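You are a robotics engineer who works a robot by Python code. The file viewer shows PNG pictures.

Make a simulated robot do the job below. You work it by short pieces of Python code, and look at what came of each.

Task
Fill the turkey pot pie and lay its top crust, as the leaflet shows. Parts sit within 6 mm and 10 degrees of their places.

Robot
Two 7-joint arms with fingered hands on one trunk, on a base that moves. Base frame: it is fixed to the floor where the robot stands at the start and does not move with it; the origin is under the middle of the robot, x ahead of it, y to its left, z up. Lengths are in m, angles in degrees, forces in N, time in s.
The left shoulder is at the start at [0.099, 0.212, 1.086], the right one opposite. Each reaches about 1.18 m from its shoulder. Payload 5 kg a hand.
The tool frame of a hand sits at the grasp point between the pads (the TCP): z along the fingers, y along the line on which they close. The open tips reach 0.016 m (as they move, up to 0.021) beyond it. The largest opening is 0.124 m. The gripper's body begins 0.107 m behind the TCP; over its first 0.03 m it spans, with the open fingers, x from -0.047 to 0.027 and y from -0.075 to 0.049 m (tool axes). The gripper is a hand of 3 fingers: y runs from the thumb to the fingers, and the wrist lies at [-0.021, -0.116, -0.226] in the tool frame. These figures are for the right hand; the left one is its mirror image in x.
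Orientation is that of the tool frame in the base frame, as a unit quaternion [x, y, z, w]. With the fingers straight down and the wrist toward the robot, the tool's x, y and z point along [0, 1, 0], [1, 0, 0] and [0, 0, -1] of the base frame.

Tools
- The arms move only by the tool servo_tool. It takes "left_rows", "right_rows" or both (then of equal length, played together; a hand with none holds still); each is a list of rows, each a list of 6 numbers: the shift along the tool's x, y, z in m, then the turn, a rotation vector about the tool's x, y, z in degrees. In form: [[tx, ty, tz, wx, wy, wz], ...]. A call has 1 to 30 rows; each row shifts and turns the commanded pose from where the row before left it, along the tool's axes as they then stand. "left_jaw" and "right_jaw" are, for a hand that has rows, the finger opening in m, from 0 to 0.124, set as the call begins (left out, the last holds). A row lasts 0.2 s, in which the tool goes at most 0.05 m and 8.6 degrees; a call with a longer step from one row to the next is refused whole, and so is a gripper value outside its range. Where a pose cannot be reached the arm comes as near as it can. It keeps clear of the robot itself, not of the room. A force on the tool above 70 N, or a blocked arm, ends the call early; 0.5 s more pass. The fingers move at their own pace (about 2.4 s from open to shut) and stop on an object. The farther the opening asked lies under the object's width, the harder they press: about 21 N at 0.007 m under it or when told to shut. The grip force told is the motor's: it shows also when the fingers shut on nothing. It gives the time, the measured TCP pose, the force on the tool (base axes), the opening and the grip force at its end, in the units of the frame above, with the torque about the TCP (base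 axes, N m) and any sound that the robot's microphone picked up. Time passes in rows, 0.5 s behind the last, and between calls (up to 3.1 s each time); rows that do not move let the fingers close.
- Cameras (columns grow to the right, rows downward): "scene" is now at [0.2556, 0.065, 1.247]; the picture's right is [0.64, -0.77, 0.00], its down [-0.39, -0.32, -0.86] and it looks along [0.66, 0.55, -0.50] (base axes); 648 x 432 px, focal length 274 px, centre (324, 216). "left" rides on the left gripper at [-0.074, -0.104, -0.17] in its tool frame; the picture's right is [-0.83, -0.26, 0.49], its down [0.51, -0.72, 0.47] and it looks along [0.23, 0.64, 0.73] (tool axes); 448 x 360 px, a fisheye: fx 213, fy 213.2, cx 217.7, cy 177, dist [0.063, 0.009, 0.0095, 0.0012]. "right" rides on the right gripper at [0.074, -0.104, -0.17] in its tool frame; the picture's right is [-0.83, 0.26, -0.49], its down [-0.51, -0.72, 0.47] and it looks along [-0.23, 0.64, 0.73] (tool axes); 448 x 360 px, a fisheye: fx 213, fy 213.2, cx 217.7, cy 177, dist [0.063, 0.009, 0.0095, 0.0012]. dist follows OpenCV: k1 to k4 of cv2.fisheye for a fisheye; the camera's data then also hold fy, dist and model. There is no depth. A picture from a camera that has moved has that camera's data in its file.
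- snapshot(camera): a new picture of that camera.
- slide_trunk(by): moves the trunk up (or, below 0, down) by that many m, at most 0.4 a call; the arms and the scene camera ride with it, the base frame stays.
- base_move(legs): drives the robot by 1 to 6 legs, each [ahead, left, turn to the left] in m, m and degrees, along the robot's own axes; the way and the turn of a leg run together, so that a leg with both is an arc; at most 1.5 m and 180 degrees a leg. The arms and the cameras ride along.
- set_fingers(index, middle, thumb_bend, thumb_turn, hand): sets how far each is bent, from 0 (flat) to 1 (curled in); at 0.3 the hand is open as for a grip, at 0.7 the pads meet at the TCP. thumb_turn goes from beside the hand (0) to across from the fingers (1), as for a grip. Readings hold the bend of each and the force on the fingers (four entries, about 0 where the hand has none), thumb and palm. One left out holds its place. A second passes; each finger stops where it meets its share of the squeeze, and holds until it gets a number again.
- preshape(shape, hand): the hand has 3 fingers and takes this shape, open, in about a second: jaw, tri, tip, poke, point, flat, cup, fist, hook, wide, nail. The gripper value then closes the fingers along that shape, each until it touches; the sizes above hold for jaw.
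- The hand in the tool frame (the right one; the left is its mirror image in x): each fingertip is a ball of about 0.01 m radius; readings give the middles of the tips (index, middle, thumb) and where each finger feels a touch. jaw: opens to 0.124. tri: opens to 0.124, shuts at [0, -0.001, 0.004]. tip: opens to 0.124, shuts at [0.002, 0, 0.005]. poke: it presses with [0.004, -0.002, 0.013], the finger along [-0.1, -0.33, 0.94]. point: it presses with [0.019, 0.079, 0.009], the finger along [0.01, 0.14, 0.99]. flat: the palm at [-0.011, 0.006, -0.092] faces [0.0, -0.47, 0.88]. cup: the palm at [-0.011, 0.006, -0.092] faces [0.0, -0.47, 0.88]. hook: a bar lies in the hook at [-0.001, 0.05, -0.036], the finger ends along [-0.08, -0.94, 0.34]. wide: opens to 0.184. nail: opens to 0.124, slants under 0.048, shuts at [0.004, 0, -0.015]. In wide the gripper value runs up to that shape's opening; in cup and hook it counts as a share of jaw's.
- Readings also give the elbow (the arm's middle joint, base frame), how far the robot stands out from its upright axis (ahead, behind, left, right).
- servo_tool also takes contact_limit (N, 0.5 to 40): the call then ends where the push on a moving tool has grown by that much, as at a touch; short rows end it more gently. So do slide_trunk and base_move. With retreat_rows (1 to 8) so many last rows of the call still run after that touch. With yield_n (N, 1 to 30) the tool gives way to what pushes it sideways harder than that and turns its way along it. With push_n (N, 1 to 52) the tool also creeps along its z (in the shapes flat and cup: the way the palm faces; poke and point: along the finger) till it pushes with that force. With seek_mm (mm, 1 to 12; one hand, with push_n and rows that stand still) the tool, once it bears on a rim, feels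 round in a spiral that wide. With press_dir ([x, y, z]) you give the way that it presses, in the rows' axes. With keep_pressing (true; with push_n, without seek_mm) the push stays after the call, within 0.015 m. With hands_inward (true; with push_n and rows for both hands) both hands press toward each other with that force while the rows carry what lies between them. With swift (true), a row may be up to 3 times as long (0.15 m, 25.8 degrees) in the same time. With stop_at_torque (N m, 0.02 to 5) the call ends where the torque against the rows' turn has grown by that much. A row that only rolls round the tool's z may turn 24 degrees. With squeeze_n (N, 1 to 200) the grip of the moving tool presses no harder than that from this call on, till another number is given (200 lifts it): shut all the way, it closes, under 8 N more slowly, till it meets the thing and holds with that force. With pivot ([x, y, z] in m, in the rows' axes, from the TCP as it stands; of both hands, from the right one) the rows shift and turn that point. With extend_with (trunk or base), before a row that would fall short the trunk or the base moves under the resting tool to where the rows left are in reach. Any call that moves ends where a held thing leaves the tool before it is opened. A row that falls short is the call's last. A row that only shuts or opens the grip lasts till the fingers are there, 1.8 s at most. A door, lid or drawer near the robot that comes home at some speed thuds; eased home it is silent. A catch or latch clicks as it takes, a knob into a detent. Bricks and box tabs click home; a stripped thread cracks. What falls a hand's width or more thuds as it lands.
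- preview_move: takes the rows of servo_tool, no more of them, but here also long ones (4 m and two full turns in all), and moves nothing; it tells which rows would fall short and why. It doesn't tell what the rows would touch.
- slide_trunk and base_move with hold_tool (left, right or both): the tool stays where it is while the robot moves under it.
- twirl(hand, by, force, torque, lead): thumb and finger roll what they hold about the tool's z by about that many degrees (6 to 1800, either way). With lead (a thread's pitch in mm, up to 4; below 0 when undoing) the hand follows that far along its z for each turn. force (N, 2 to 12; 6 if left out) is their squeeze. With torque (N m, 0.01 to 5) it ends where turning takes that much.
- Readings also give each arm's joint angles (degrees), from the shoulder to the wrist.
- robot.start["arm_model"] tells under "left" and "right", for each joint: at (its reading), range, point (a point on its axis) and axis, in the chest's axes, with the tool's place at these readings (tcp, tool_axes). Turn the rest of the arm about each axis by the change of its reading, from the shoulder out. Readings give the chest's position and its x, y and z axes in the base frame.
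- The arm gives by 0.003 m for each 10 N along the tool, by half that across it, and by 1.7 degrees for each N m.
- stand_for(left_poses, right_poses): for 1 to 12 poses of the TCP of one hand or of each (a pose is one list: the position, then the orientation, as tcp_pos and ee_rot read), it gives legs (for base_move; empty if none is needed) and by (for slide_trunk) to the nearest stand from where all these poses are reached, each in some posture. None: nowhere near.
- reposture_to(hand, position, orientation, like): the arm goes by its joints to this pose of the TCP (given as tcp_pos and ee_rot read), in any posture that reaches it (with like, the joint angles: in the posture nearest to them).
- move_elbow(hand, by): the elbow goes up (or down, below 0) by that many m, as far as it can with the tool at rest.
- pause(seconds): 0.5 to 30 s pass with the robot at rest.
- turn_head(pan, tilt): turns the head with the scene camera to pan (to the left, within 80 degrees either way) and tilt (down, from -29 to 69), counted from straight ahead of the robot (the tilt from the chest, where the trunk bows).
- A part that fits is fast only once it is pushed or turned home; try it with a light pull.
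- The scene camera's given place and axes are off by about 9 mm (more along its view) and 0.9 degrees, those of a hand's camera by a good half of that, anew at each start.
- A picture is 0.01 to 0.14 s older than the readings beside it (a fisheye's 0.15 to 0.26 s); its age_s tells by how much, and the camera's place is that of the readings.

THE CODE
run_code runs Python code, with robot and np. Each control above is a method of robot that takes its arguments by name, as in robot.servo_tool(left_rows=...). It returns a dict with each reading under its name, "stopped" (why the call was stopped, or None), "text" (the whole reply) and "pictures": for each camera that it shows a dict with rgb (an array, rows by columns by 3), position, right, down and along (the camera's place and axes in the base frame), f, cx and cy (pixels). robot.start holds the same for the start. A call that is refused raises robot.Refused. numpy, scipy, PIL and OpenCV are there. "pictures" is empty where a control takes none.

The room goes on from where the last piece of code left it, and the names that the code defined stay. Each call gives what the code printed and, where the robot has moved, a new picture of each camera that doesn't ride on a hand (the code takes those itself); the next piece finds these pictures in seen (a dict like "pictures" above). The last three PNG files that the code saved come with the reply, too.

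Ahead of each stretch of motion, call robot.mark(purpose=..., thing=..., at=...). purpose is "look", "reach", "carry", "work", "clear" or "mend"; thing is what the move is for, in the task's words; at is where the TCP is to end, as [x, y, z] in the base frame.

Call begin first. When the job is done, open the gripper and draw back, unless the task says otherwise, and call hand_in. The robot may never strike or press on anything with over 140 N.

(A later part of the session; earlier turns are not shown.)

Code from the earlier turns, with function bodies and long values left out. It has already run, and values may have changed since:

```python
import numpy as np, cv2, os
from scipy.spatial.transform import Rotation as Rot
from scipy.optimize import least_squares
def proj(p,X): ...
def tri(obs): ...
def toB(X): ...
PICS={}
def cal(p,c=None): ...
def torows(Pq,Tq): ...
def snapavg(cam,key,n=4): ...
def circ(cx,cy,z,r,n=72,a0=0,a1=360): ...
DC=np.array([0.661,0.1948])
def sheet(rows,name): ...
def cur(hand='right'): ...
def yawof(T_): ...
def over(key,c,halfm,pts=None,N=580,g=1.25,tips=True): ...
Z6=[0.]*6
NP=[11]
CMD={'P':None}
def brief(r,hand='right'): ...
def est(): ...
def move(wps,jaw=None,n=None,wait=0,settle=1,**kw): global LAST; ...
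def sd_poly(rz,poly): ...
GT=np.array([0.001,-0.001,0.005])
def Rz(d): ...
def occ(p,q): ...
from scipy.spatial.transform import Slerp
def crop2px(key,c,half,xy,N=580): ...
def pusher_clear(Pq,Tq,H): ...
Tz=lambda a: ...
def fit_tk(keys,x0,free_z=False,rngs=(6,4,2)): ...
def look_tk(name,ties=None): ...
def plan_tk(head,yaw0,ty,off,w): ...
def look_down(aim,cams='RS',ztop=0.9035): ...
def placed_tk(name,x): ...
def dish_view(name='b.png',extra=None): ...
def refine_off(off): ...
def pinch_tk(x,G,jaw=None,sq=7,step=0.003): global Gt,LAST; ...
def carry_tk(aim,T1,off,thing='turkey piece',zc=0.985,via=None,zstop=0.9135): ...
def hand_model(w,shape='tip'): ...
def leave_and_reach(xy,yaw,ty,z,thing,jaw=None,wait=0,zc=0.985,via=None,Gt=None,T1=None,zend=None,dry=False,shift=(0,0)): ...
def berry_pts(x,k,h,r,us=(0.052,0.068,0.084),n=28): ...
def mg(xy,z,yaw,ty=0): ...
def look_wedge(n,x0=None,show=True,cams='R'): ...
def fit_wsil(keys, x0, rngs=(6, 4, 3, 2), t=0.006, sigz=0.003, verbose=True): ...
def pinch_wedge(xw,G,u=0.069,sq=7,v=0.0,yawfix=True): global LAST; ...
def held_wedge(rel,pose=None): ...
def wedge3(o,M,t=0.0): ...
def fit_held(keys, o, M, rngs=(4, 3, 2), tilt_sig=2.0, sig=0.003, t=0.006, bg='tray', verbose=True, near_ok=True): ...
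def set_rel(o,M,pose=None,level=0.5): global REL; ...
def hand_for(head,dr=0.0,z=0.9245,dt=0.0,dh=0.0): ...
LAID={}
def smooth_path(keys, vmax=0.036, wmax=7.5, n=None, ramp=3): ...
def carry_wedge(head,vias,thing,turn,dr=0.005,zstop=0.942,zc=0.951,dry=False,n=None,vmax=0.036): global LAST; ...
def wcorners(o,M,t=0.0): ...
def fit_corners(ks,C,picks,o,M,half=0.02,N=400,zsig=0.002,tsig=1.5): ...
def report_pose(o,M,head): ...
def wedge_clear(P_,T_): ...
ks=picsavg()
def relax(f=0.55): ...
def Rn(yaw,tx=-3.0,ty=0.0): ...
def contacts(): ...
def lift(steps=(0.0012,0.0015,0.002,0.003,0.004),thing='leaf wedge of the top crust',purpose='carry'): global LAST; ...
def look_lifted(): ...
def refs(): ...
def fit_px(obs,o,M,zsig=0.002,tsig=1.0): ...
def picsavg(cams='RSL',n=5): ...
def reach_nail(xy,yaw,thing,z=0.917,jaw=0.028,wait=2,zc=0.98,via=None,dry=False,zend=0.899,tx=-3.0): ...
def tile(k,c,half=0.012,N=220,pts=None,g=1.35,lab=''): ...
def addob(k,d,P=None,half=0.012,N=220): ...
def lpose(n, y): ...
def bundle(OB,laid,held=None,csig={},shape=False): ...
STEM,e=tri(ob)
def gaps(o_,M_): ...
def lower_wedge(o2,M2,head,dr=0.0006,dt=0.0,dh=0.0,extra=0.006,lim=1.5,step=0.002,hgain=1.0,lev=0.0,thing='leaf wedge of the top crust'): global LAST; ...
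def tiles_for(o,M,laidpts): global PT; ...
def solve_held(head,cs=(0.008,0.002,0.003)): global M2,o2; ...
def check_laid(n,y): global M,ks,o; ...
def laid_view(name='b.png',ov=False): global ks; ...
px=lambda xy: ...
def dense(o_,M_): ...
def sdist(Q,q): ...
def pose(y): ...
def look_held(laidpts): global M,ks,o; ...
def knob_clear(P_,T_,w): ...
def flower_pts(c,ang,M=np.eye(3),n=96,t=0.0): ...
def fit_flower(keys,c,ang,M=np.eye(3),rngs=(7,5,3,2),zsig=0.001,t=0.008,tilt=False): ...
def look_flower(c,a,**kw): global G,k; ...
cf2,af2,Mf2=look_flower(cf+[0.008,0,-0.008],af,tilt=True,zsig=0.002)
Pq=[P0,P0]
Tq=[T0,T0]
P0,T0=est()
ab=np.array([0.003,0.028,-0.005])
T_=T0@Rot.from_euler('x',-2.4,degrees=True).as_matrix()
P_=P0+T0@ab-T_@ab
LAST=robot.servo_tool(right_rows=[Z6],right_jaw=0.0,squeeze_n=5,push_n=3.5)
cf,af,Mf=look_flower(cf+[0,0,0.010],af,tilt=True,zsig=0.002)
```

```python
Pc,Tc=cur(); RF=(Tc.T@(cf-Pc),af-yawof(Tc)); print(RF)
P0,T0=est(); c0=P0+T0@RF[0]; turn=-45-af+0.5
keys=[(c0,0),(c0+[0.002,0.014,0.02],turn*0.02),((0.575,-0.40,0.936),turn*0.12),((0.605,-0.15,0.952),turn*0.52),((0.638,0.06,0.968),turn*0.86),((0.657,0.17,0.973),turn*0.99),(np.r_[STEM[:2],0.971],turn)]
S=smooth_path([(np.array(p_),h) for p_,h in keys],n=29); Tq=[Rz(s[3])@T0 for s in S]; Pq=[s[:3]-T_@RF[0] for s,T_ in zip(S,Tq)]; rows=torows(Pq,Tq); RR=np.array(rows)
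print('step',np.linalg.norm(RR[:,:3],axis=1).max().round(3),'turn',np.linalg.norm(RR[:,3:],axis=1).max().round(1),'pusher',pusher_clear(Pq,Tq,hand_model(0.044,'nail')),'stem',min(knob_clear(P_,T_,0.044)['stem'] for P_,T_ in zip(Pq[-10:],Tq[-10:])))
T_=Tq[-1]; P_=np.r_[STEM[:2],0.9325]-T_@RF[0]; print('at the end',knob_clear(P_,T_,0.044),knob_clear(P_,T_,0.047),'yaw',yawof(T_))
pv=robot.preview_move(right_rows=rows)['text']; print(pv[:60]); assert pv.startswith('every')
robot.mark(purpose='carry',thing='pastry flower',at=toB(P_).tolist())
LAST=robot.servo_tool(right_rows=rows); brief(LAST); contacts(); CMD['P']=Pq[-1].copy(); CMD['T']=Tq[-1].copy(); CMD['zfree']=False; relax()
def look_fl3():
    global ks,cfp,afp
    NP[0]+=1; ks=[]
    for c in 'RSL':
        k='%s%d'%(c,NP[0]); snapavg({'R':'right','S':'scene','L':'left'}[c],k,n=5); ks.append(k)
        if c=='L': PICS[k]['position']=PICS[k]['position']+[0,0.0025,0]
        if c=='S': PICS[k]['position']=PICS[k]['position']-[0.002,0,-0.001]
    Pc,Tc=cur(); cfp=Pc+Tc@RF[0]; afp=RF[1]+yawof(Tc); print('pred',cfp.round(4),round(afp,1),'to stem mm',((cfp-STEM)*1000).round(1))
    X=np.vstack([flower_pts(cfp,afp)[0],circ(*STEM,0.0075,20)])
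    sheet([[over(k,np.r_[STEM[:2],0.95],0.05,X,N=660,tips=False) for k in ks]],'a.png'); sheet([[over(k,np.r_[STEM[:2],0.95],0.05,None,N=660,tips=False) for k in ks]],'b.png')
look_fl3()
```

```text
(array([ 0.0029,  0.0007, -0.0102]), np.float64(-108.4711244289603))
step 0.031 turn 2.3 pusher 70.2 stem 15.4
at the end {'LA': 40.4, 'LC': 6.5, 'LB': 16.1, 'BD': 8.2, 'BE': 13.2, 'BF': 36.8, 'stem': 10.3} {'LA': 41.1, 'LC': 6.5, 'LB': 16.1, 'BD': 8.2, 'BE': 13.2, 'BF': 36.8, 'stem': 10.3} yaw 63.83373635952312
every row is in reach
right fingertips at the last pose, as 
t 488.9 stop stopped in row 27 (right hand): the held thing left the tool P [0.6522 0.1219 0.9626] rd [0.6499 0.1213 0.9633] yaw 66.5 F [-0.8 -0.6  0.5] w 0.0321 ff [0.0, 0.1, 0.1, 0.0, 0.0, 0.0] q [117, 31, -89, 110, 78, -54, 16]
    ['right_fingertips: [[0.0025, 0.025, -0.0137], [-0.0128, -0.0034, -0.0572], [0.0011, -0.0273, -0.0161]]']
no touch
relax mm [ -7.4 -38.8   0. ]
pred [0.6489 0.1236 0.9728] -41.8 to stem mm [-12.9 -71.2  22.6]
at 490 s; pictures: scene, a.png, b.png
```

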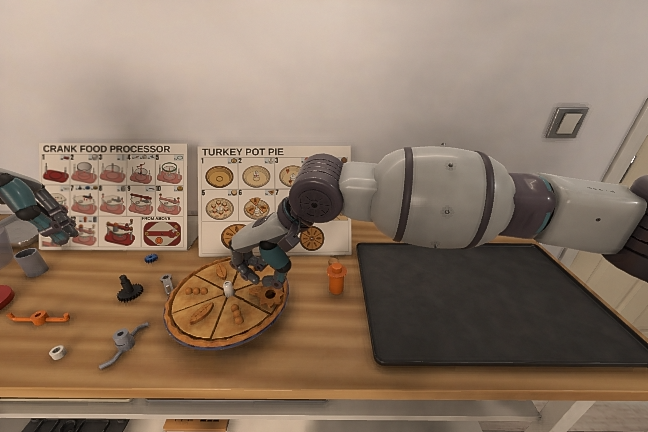

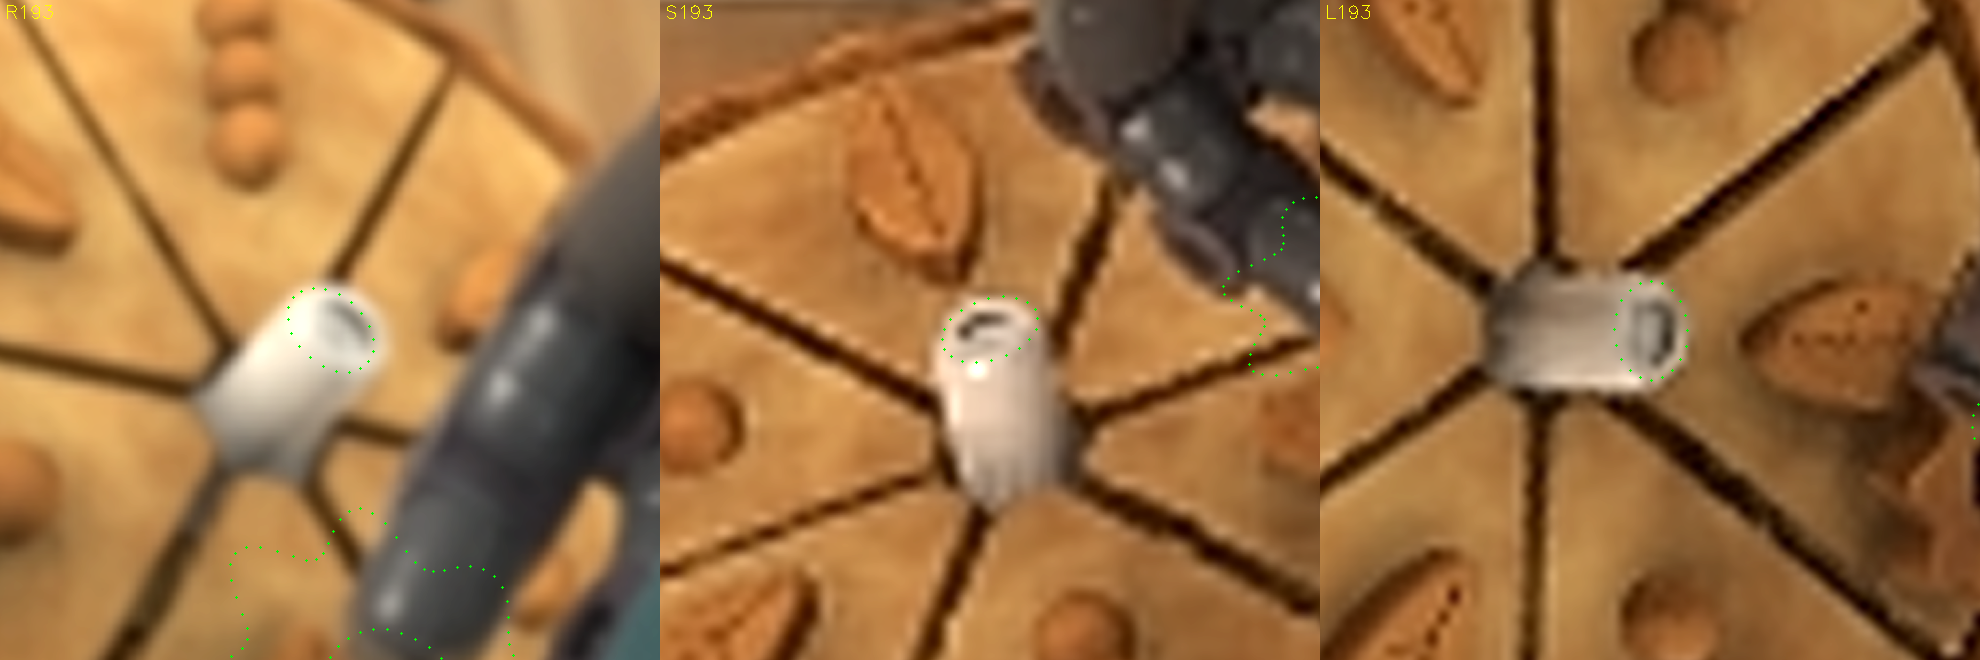

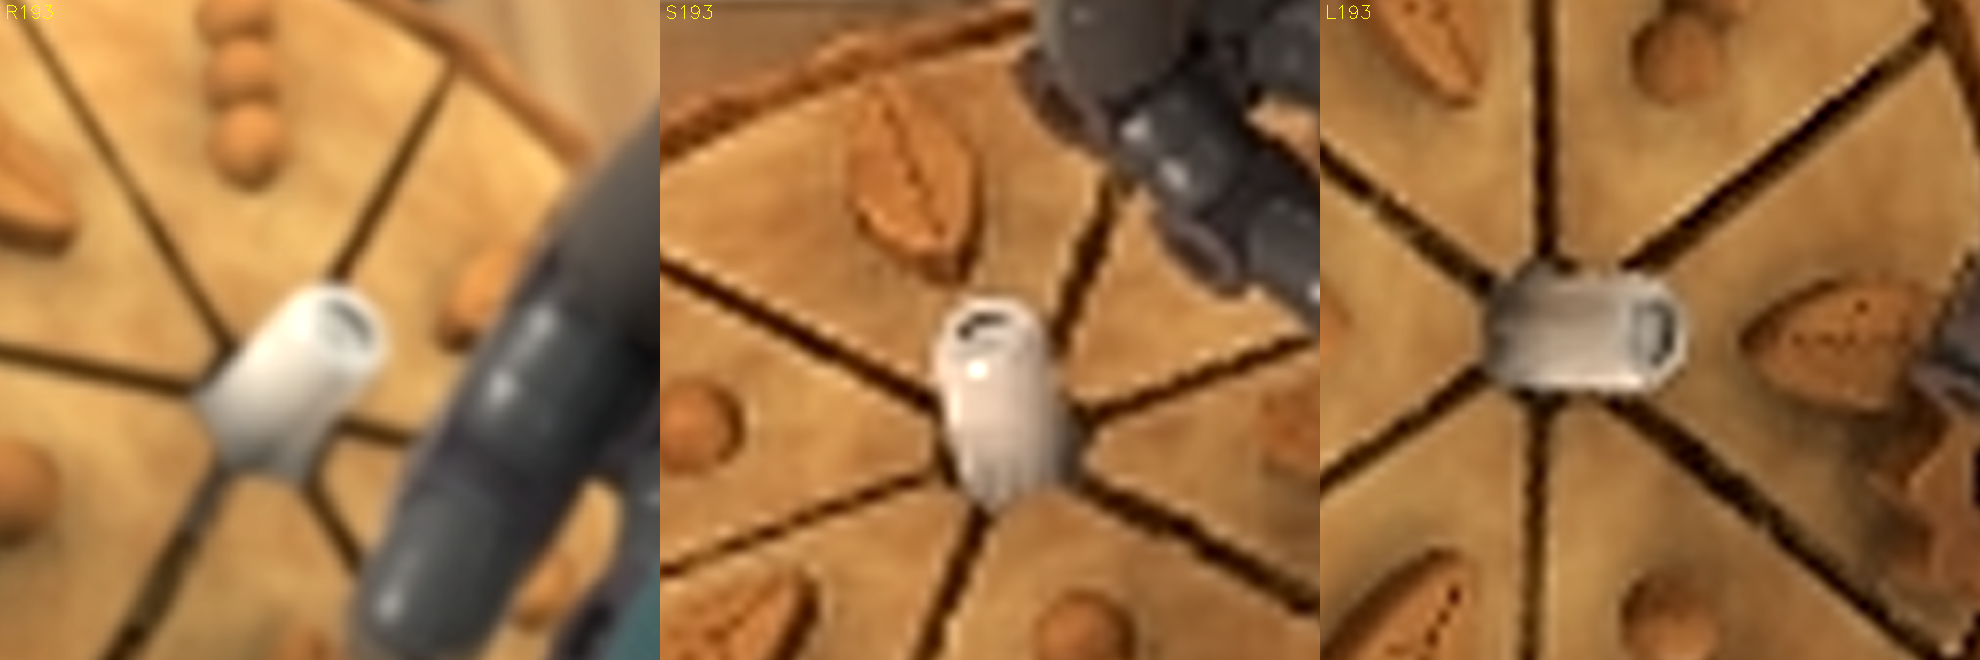

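```python
CMD['P']=None; CMD['T']=None
print([l for l in LAST['text'].split('\n') if 'sound' in l.lower() or 'stop' in l.lower() or 'hear' in l.lower()])
NP[0]+=1; ks=[]
for c in 'RSL':
    k='%s%d'%(c,NP[0]); snapavg({'R':'right','S':'scene','L':'left'}[c],k,n=6); ks.append(k)
    if c=='L': PICS[k]['position']=PICS[k]['position']+[0,0.0025,0]
    if c=='S': PICS[k]['position']=PICS[k]['position']-[0.002,0,-0.001]
cg=np.array([0.645,0.10,0.938])
X=np.vstack([wedge3(xl[:3],Rz(xl[3]))[0] for xl in LAID.values()])
sheet([[over(k,cg,0.055,None,N=660,tips=False,g=1.5) for k in ks]],'a.png')
sheet([[over(k,np.r_[DC,0.92],0.13,X,N=660,tips=False) for k in ks]],'b.png')
```

```text
['stopped in row 27 (right hand): the held thing left the tool; the commanded pose is now the measured one']
at 490 s; pictures: a.png, b.png
```

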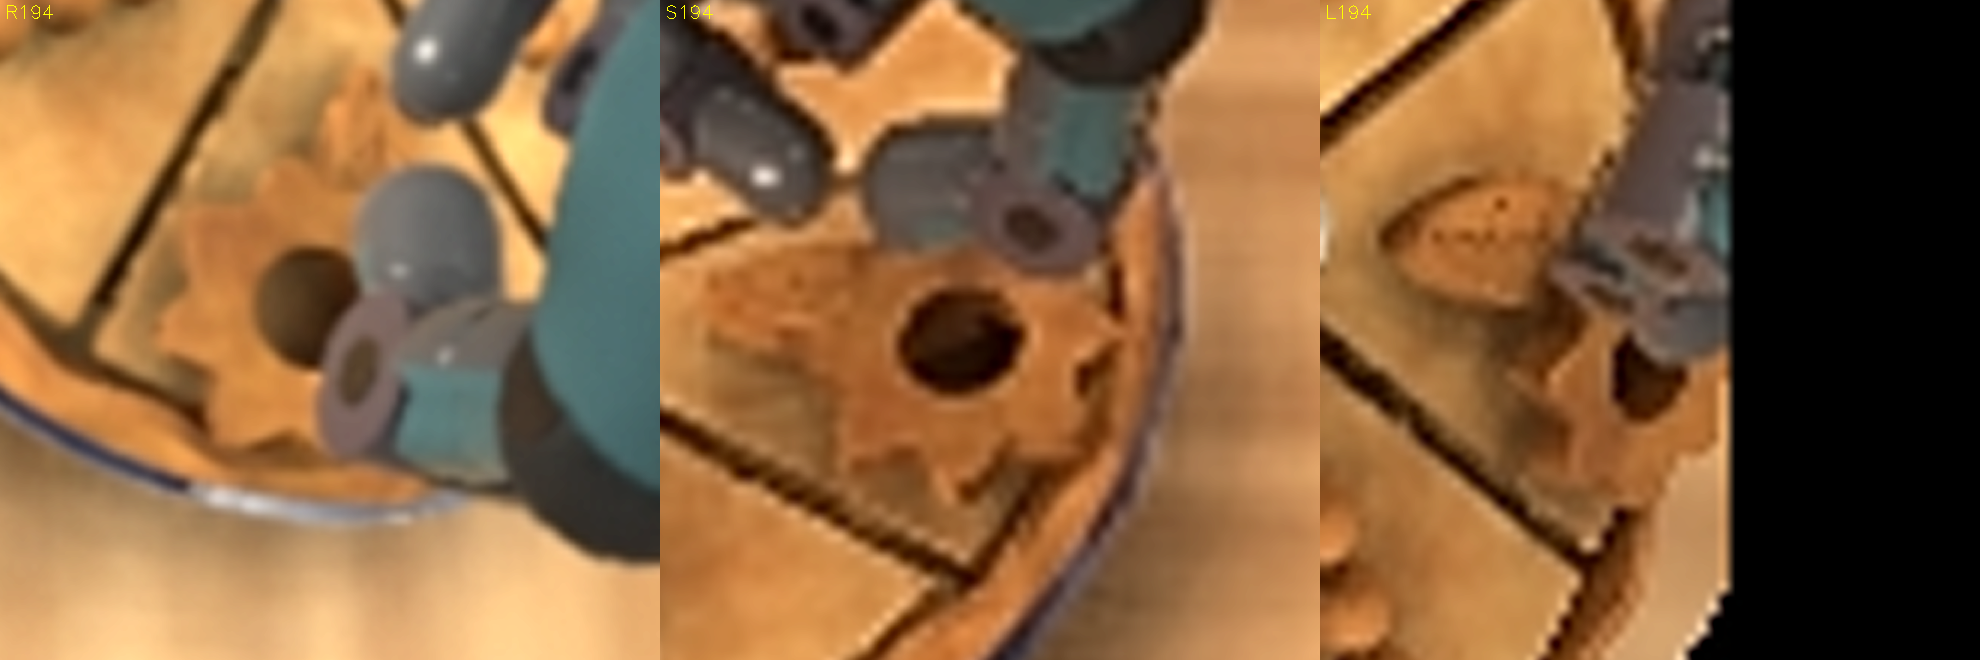

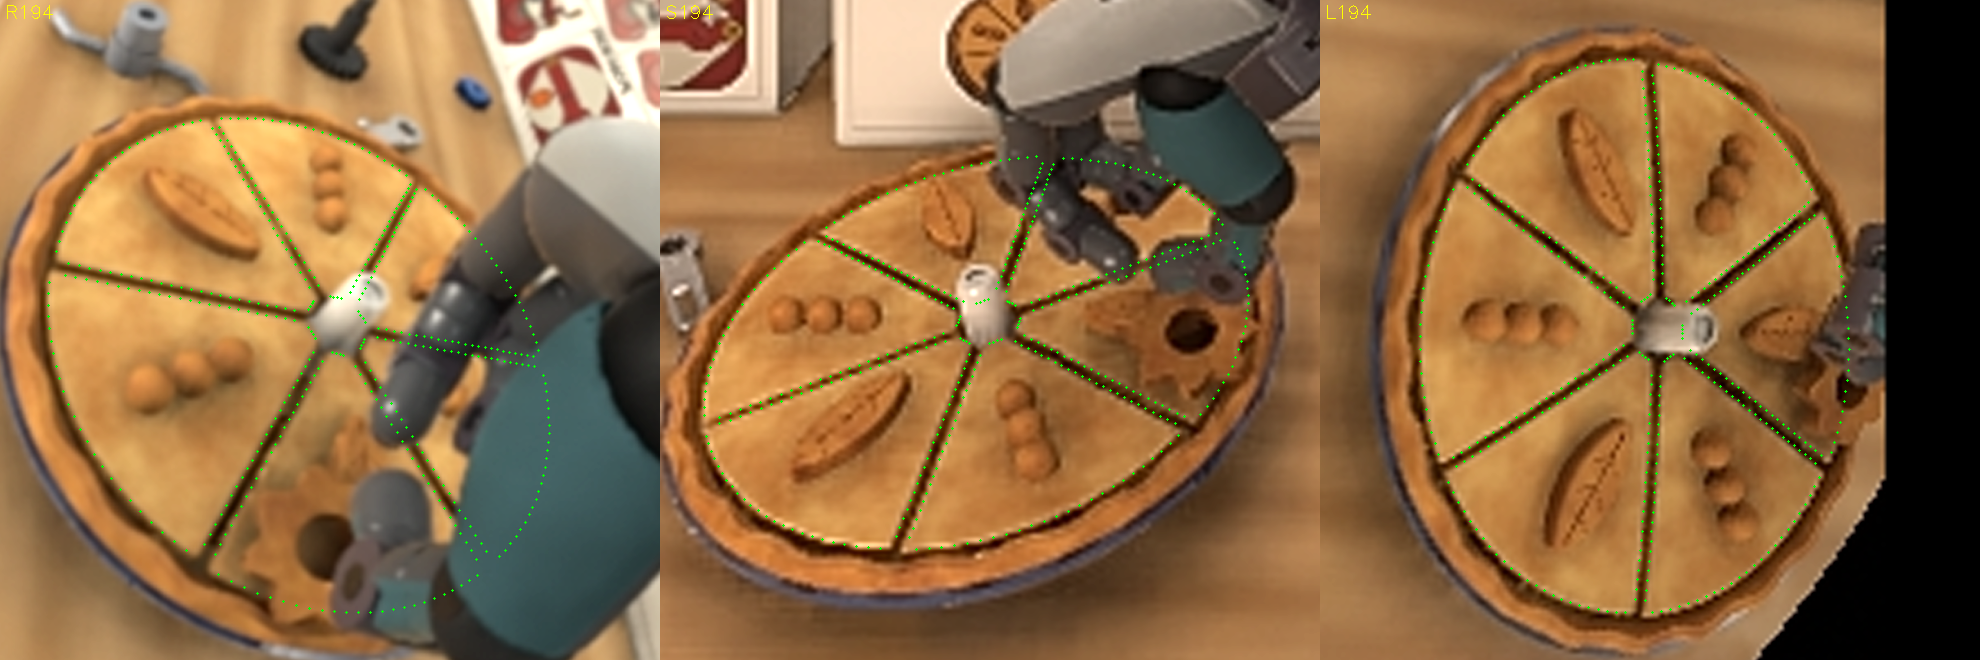

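```python
pxx=lambda k_,xy:crop2px(k_,cg,0.055,xy,660)
hole={ks[0]:(312,307),ks[1]:(301,340),ks[2]:(330,378)}
Xh,e=tri([(cal(PICS[k_]),*pxx(k_,xy)) for k_,xy in hole.items()]); print(Xh.round(4),e)
tips={ks[0]:[(280,162),(183,210),(162,327),(218,445)],ks[1]:[(187,457),(290,487),(407,442),(458,322)],ks[2]:[(228,375),(250,465)]}
def fpose(y):
    tl=np.radians([y[4],y[5],0]); return Xh+y[:3]*1e-3,y[3],Rot.from_rotvec(tl).as_matrix()
def fres(y):
    c_,a_,M_=fpose(y); A=np.radians(a_+45*np.arange(8)); Pt=np.c_[0.0266*np.cos(A),0.0266*np.sin(A),0*A]@M_.T+c_; r=[]
    for k_,L in tips.items():
        Q=proj(cal(PICS[k_]),Pt)
        for xy in L: q=pxx(k_,xy); r+=list(Q[np.linalg.norm(Q-q,axis=1).argmin()]-q)
        r+=list(2*(proj(cal(PICS[k_]),c_)[0]-pxx(k_,hole[k_])))
    return np.array(r)
sol=sorted([least_squares(fres,[0,0,0,a_,tx,ty],loss='soft_l1') for a_ in (0,15,30) for tx,ty in ((0,0),(10,-15),(0,-20),(15,0))],key=lambda s:s.cost); s=sol[0]; print(s.cost,s.x.round(1),s.fun.round(1))
cf,af,Mf=fpose(s.x); print(cf.round(4),af,'normal',Mf[:,2].round(3),'tilt %.1f'%np.degrees(np.arccos(Mf[2,2])))
A=np.radians(af+45*np.arange(8)); print((np.c_[0.0266*np.cos(A),0.0266*np.sin(A),0*A-0.008]@Mf.T+cf).round(4))
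X=np.vstack([flower_pts(cf,af,Mf)[0]])
sheet([[over(k,cg,0.055,X,N=660,tips=False,g=1.5) for k in ks]],'a.png')
```

```text
[0.6386 0.1035 0.9419] [array([-1.3, -0.6]), array([0. , 0.2]), array([ 0.5, -0.8])]
8.205280527764216 [  1.8  -0.4  -1.    5.7   0.9 -14.5] [ 0.5 -1.  -0.3  0.1 -1.9  0.1 -0.1 -1.2 -0.3  0.   0.  -0.5  0.9 -0.2  0.8 -1.   0.5  0.2  0.8 -0.3 -0.6  0.2 -0.9  1.5  0.3 -3.6]
[0.6404 0.1031 0.9409] 5.688298610532746 normal [-0.251 -0.015  0.968] tilt 14.6
[[0.668  0.1058 0.9398]
 [0.6586 0.1238 0.9376]
 [0.6398 0.1297 0.9328]
 [0.6224 0.1201 0.9282]
 [0.6168 0.1007 0.9264]
 [0.6261 0.0827 0.9286]
 [0.645  0.0768 0.9334]
 [0.6623 0.0864 0.938 ]]
at 490 s; pictures: a.png
```

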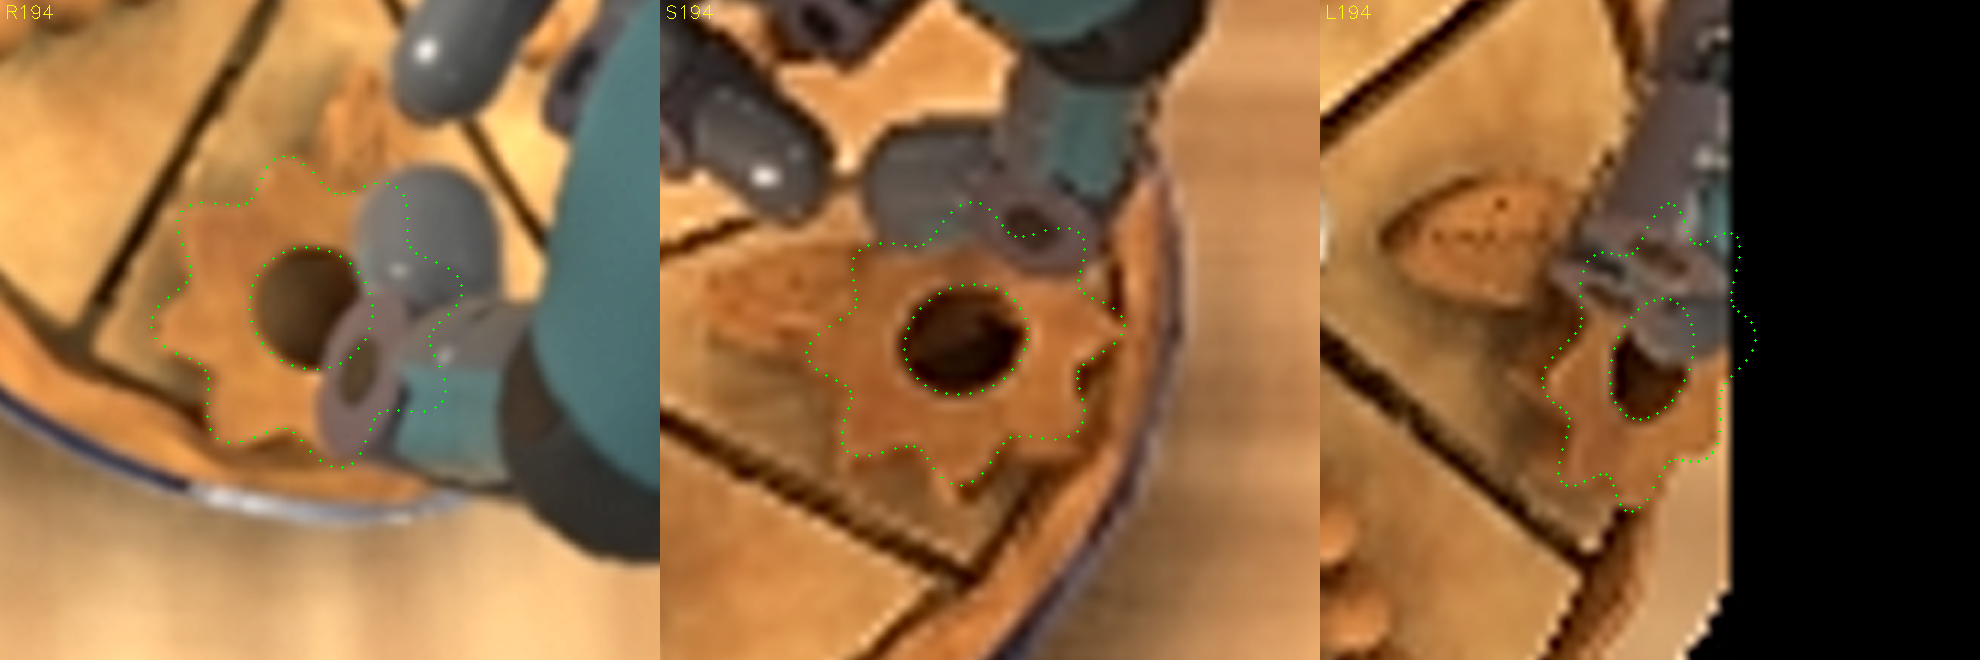

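```python
print(GT)
ax=Mf@np.array([np.cos(np.radians(af+112.5)),np.sin(np.radians(af+112.5)),0]); zt=-Mf[:,2]; Tg=np.c_[np.cross(ax,zt),ax,zt]; print('pinch axis tilt',np.degrees(np.arcsin(ax[2])).round(1),'yaw',yawof(Tg))
Gg=cf+zt*0.0003; Pg=Gg-Tg@GT; Ppre=Pg-zt*0.040
for w in (0.062,0.049):
    kc=knob_clear(Pg,Tg,w); H=hand_model(w,'tip'); X=H[:,:3]@Tg.T+Pg; rz=np.stack([np.linalg.norm(X[:,:2]-DC,axis=1),X[:,2]-0.888],1)
    d=sd_poly(rz,[(.09,-.01),(.09,0),(.099,.0305),(.111,.0305),(.112,.044),(.121,.044),(.125,.03),(.11,-.01)])-H[:,3]; ins=rz[:,0]<0.111
    L=(X-LAID['LC'][:3])@Rz(LAID['LC'][3]); us=np.linspace(0.042,0.094,27); hw=0.0105*np.sqrt(np.maximum(1-((us-0.068)/0.026)**2,0)); dl=np.min([np.sqrt((L[:,0]-u)**2+np.maximum(abs(L[:,1])-h,0)**2+np.maximum(L[:,2]-0.010,0)**2) for u,h in zip(us,hw)],0)-H[:,3]
    print(w,'crimp %.1f plate %.1f leaf %.1f'%(d.min()*1000,(X[ins,2]-H[ins,3]-0.9245).min()*1000,dl.min()*1000))
robot.mark(purpose='mend',thing='pastry flower',at=toB(Pg).tolist())
move([(Ppre,Tg,0.02)],settle=0)
LAST=robot.preshape(shape='tip',hand='right'); brief(LAST)
NP[0]+=1; ks=[]
for c in 'RSL':
    k='%s%d'%(c,NP[0]); snapavg({'R':'right','S':'scene','L':'left'}[c],k,n=6); ks.append(k)
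    if c=='L': PICS[k]['position']=PICS[k]['position']+[0,0.0025,0]
    if c=='S': PICS[k]['position']=PICS[k]['position']-[0.002,0,-0.001]
X=np.vstack([flower_pts(cf,af,Mf)[0]]+[wedge3(xl[:3],Rz(xl[3]))[0][::2] for xl in LAID.values()])
sheet([[over(k,cg,0.055,X,N=660,tips=False,g=1.4) for k in ks]],'a.png'); sheet([[over(k,cg,0.055,None,N=660,tips=False,g=1.4) for k in ks]],'b.png')
```

```text
[ 0.001 -0.001  0.005]
pinch axis tilt -6.0 yaw 117.4843898942031
0.062 crimp 6.2 plate -0.3 leaf 21.7
0.049 crimp 3.0 plate 0.4 leaf 18.1
rows 10 t 492.4 stop  P [0.63   0.1056 0.9838] rd [0.6305 0.1036 0.9852] yaw 117.4 F [ 0.4 -0.3  1. ] w 0.0001 ff [0.0, 0.0, 0.1, 0.1, 0.1, 0.0] q [118, 29, -85, 107, 101, -63, -47]
    ['right_fingertips: [[0.0067, 0.0062, -0.0139], [-0.0132, -0.0029, -0.069], [0.0025, -0.0096, -0.0171]]']
    err mm [ 0.5  1.8 -0.4] deg [ 0.03 -0.08 -0.08]
t 493.3 stop  P [0.6299 0.106  0.9837] rd [0.6305 0.104  0.9851] yaw 117.3 F [-0.4  0.8 -0.5] w 0.1139 ff [0.1, 0.0, 0.0, 0.1, 0.0, 0.0] q [118, 29, -85, 107, 101, -63, -47]
    ['right_fingertips: [[0.0006, 0.0699, 0.0044], [-0.0131, -0.0048, -0.0573], [0.0016, -0.0671, 0.004]]']
at 493 s; pictures: scene, a.png, b.png
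```

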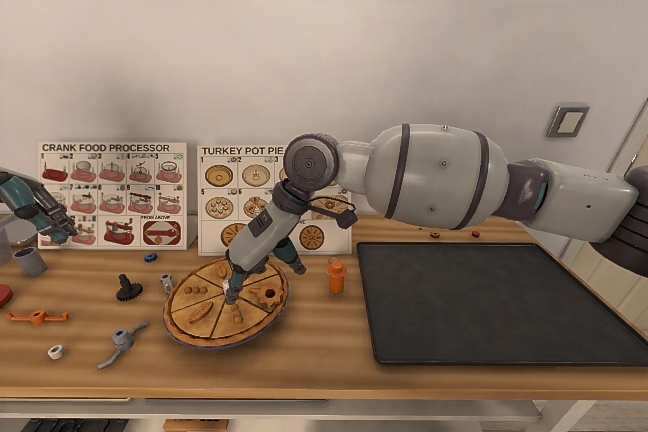

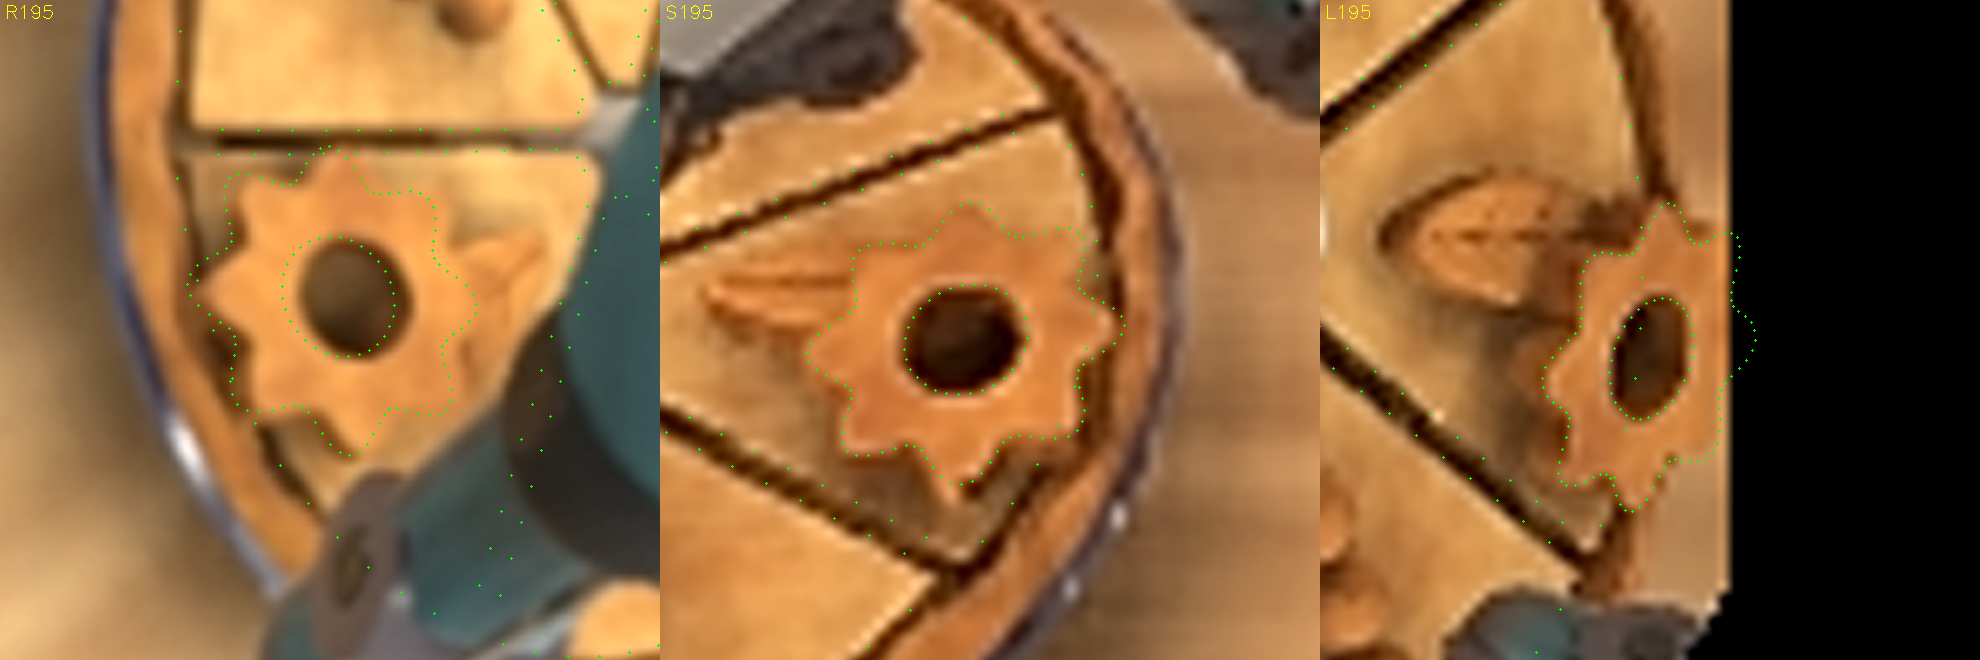

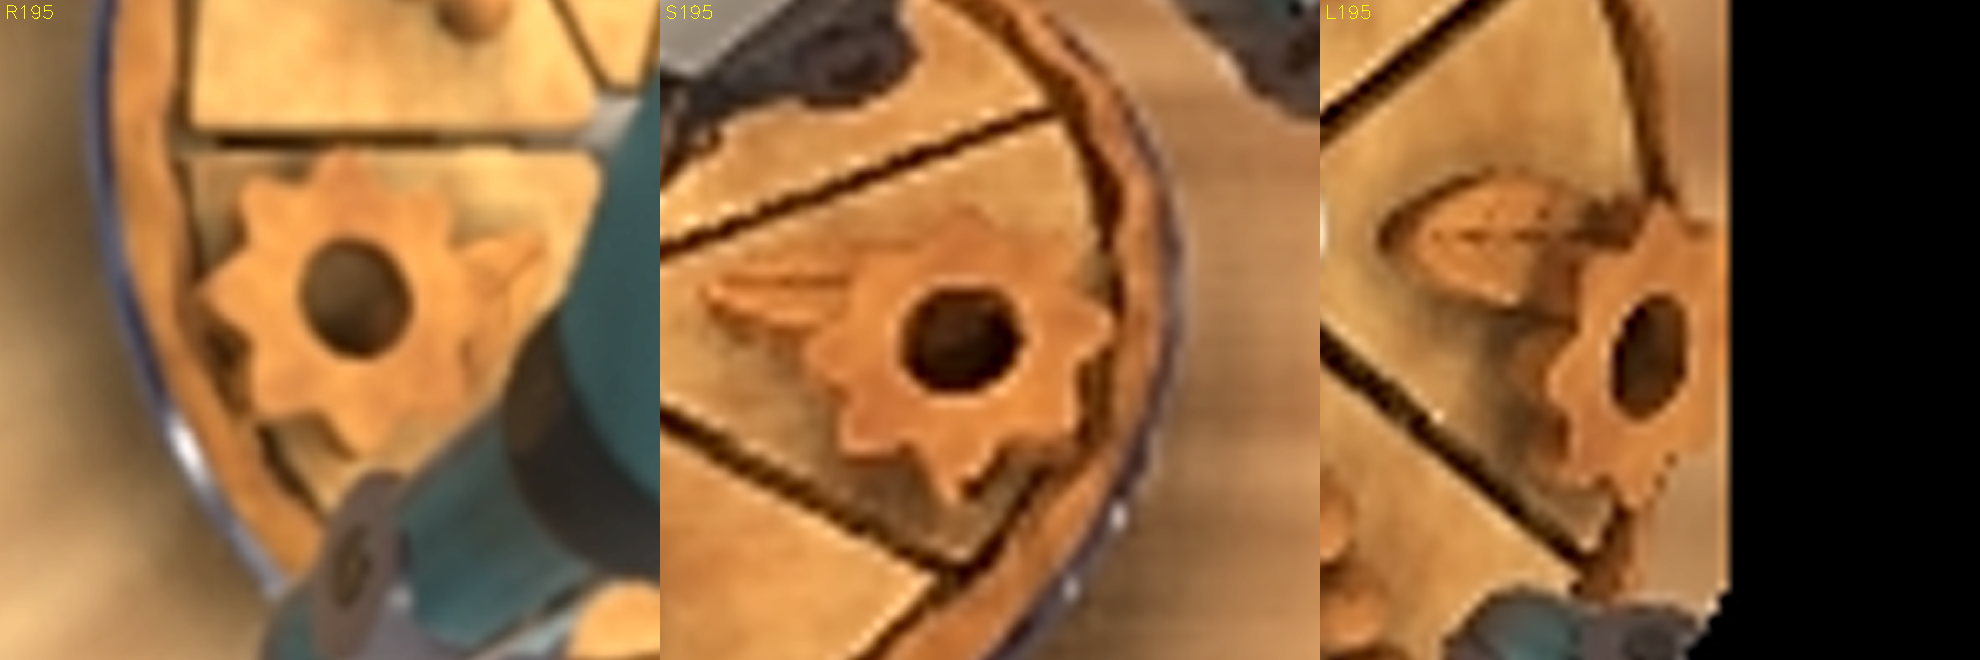

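```python
hole={ks[0]:(356,297),ks[1]:(301,339),ks[2]:(330,357)}
tips={ks[0]:[(345,148),(246,178),(201,293),(249,417),(365,452),(447,190)],ks[1]:[(308,207),(402,238),(453,320),(413,432),(292,490),(185,455),(143,350),(198,252)],ks[2]:[(340,203),(262,255),(228,378),(250,470),(312,505)]}
Xh=cf.copy(); LCc=wcorners(LAID['LC'][:3],Rz(LAID['LC'][3])); BEc=wcorners(LAID['BE'][:3],Rz(LAID['BE'][3]))
refR=[(LCc[1],(188,152)),(BEc[0],(192,127)),(LCc[2],(598,172))]; refS=[(LCc[1],(302,553)),(LCc[0],(403,120))]; refL=[(LCc[1],(275,547))]
def fres2(y):
    c_,a_,M_=fpose(y); A=np.radians(a_+45*np.arange(8)); Pt=np.c_[0.0266*np.cos(A),0.0266*np.sin(A),0*A]@M_.T+c_; r=[]
    for j,(k_,rf) in enumerate(zip(ks,(refR,refS,refL))):
        d=y[6+3*j:9+3*j]*1e-3; p=cal(PICS[k_]); Q=proj(p,Pt+d)
        for xy in tips[k_]: q=pxx(k_,xy); r+=list(Q[np.linalg.norm(Q-q,axis=1).argmin()]-q)
        r+=list(2*(proj(p,c_+d)[0]-pxx(k_,hole[k_])))
        for X_,xy in rf: r+=list(1.5*(proj(p,X_+d)[0]-pxx(k_,xy)))
        r+=list(d/(0.008,0.002,0.002)[j])
    return np.array(r)
s=least_squares(fres2,np.r_[0,0,0,af,0.9,-14.5,np.zeros(9)],loss='soft_l1'); print(s.x.round(1),np.abs(s.fun).mean().round(2))
cf,af,Mf=fpose(s.x); dR=s.x[6:9]*1e-3; print(cf.round(4),round(af,1),Mf[:,2].round(3),'hand-frame shift',(dR*1000).round(1))
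A=np.radians(af+45*np.arange(8)); print((np.c_[0.0266*np.cos(A),0.0266*np.sin(A),0*A-0.009]@Mf.T+cf).round(4))
sheet([[over(k_,cg,0.055,flower_pts(cf+s.x[6+3*j:9+3*j]*1e-3,af,Mf)[0],N=660,tips=False,g=1.4) for j,k_ in enumerate(ks)]],'a.png')
```

```text
[  0.5   0.7  -0.9   7.2   4.3 -13.3   0.5   0.1   3.9   0.2   0.4  -0.1   0.2  -0.5   0.5] 0.34
[0.6409 0.1038 0.9399] 7.2 [-0.229 -0.074  0.971] hand-frame shift [0.5 0.1 3.9]
[[0.6686 0.1076 0.9375]
 [0.6586 0.1253 0.9365]
 [0.6394 0.1308 0.9324]
 [0.6223 0.1209 0.9276]
 [0.6173 0.1013 0.9249]
 [0.6273 0.0836 0.9259]
 [0.6464 0.0781 0.93  ]
 [0.6635 0.088  0.9348]]
at 493 s; pictures: a.png
```

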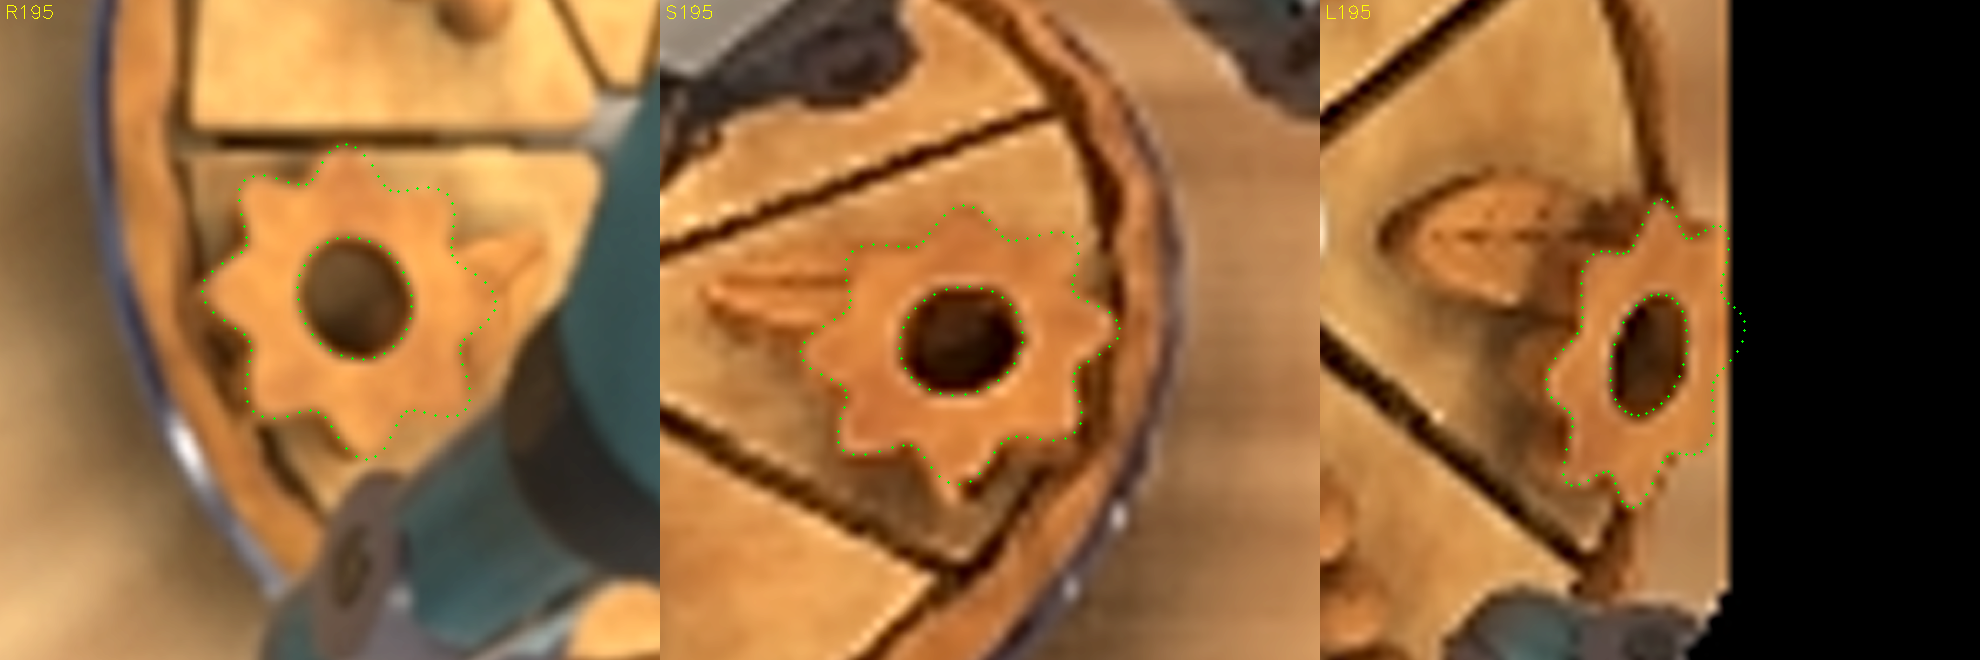

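```python
a_=np.radians(af+112.5); ax=np.array([np.cos(a_),np.sin(a_),0])*np.cos(np.radians(4))-np.array([0,0,np.sin(np.radians(4))]); zt=-Mf[:,2]; zt=zt-ax*(zt@ax); zt/=np.linalg.norm(zt); Tg=np.c_[np.cross(ax,zt),ax,zt]
Pg=cf+dR-[0,0,0.0005]-Tg@(GT+[-0.0005,0,0.002]); Pc,Tc=cur(); P0,T0=est(); Pg=Pg+(P0-Pc)*[0.5,0.5,0]
dist=(Pg-P0)@zt; lat=(Pg-P0)-dist*zt; print('down',dist.round(4),'lat',(lat*1000).round(1),'turn',np.degrees(Rot.from_matrix(Tg@T0.T).as_rotvec()).round(1))
ds=np.r_[np.linspace(0,dist-0.008,8)[1:],dist-0.008+0.002*np.arange(1,8)]; sl=Slerp([0,1],Rot.from_matrix([T0,Tg])); Pq=[P0];Tq=[T0]
for i,d_ in enumerate(ds): f_=min(1,(i+1)/4); Pq.append(P0+lat*f_+zt*d_); Tq.append(sl(f_).as_matrix())
robot.mark(purpose='mend',thing='pastry flower',at=toB(Pg).tolist())
LAST=robot.servo_tool(right_rows=torows(Pq,Tq),right_jaw=0.062,contact_limit=1.5); brief(LAST); contacts(); CMD['P']=Pq[-1].copy(); CMD['T']=Tq[-1].copy(); CMD['zfree']=True
print('past the aim by mm',((cur()[0]-Pg)@zt*1000).round(1))
def look3(c,half=0.055,X=None):
    global ks
    NP[0]+=1; ks=[]
    for ch in 'RSL':
        k='%s%d'%(ch,NP[0]); snapavg({'R':'right','S':'scene','L':'left'}[ch],k,n=6); ks.append(k)
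        if ch=='L': PICS[k]['position']=PICS[k]['position']+[0,0.0025,0]
        if ch=='S': PICS[k]['position']=PICS[k]['position']-[0.002,0,-0.001]
    sheet([[over(k,c,half,X,N=660,tips=False,g=1.4) for k in ks]],'a.png')
look3(cg,X=flower_pts(cf,af,Mf)[0][::2])
```

```text
down 0.0353 lat [ 1.4 -2.6  0.2] turn [2.  0.7 2.3]
t 496.7 stop stopped in row 14 (right hand): the force on the tool change P [0.6411 0.1048 0.9483] rd [0.6407 0.1036 0.9496] yaw 119.7 F [-0.5  0.3  0.7] w 0.0621 ff [0.5, 0.0, 0.1, 0.0, 0.1, 0.1] q [113, 29, -84, 104, 102, -62, -54]
    ['right_fingertips: [[0.0, 0.0398, 0.0048], [-0.0125, -0.0046, -0.0567], [0.0003, -0.0426, 0.0035]]', 'right_touch: [[0.0039, 0.0437, 0.016], -, -]']
dist 0.0824 centre z [np.float64(0.9411), np.float64(0.9476)] contact - centre (x,y tool; down) mm [[3.9, 3.9, 12.0], None]
past the aim by mm 2.2
at 497 s; pictures: scene, a.png
```

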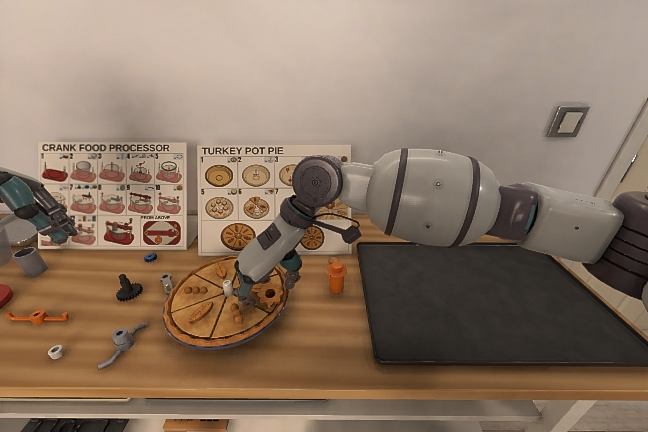

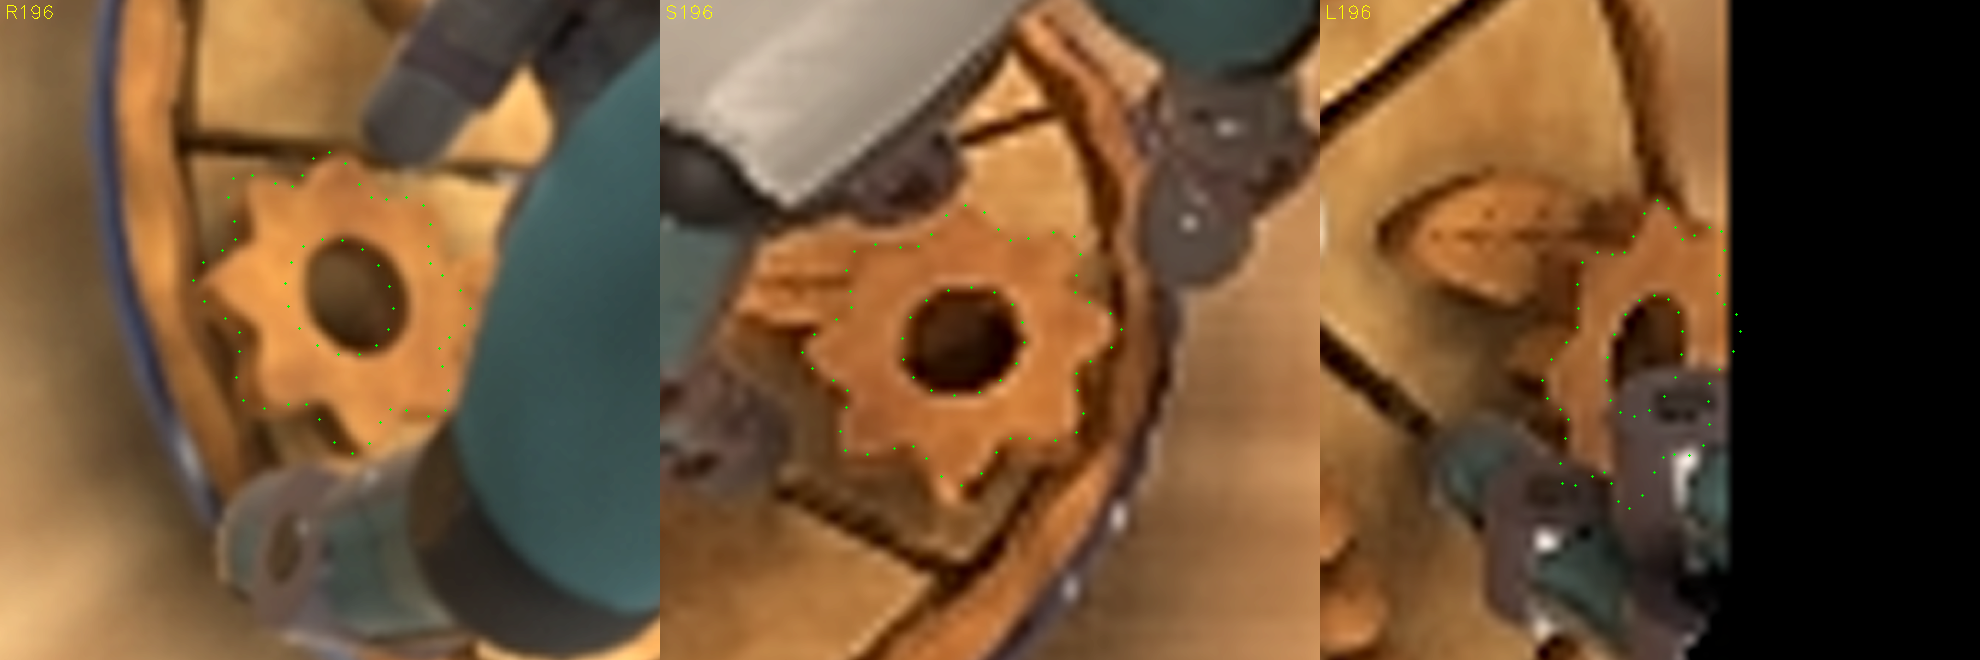

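```python
P0,T0=est(); ab=np.array([0.002,0.043,0.016]); T_=T0@Rot.from_euler('x',-0.8,degrees=True).as_matrix(); P_=P0+T0@ab-T_@ab+[0,0,0.0003]
robot.mark(purpose='mend',thing='pastry flower',at=toB(P_).tolist())
LAST=robot.servo_tool(right_rows=torows([P0,P_],[T0,T_])+[Z6],right_jaw=0.0,squeeze_n=7); brief(LAST); contacts(); CMD['P']=P_; CMD['T']=T_; CMD['zfree']=True
look3(cg,X=flower_pts(cf,af,Mf)[0][::2])
```

```text
t 497.6 stop  P [0.6417 0.104  0.9481] rd [0.6411 0.1038 0.9492] yaw 119.7 F [-0.6  0.7  0.6] w 0.0464 ff [1.1, 0.0, 0.0, 0.0, 1.1, 0.0] q [113, 30, -84, 104, 102, -62, -54]
    ['right_fingertips: [[0.0013, 0.0314, 0.0044], [-0.013, -0.0048, -0.0559], [0.0001, -0.0348, 0.0043]]', 'right_touch: [[-0.0002, 0.0227, 0.0044], -, [0.0011, -0.0253, 0.0041]]']
dist 0.0662 centre z [np.float64(0.9418), np.float64(0.9458)] contact - centre (x,y tool; down) mm [[-1.5, -8.7, -0.8], [1.0, 9.5, 0.6]]
at 498 s; pictures: scene, a.png
```

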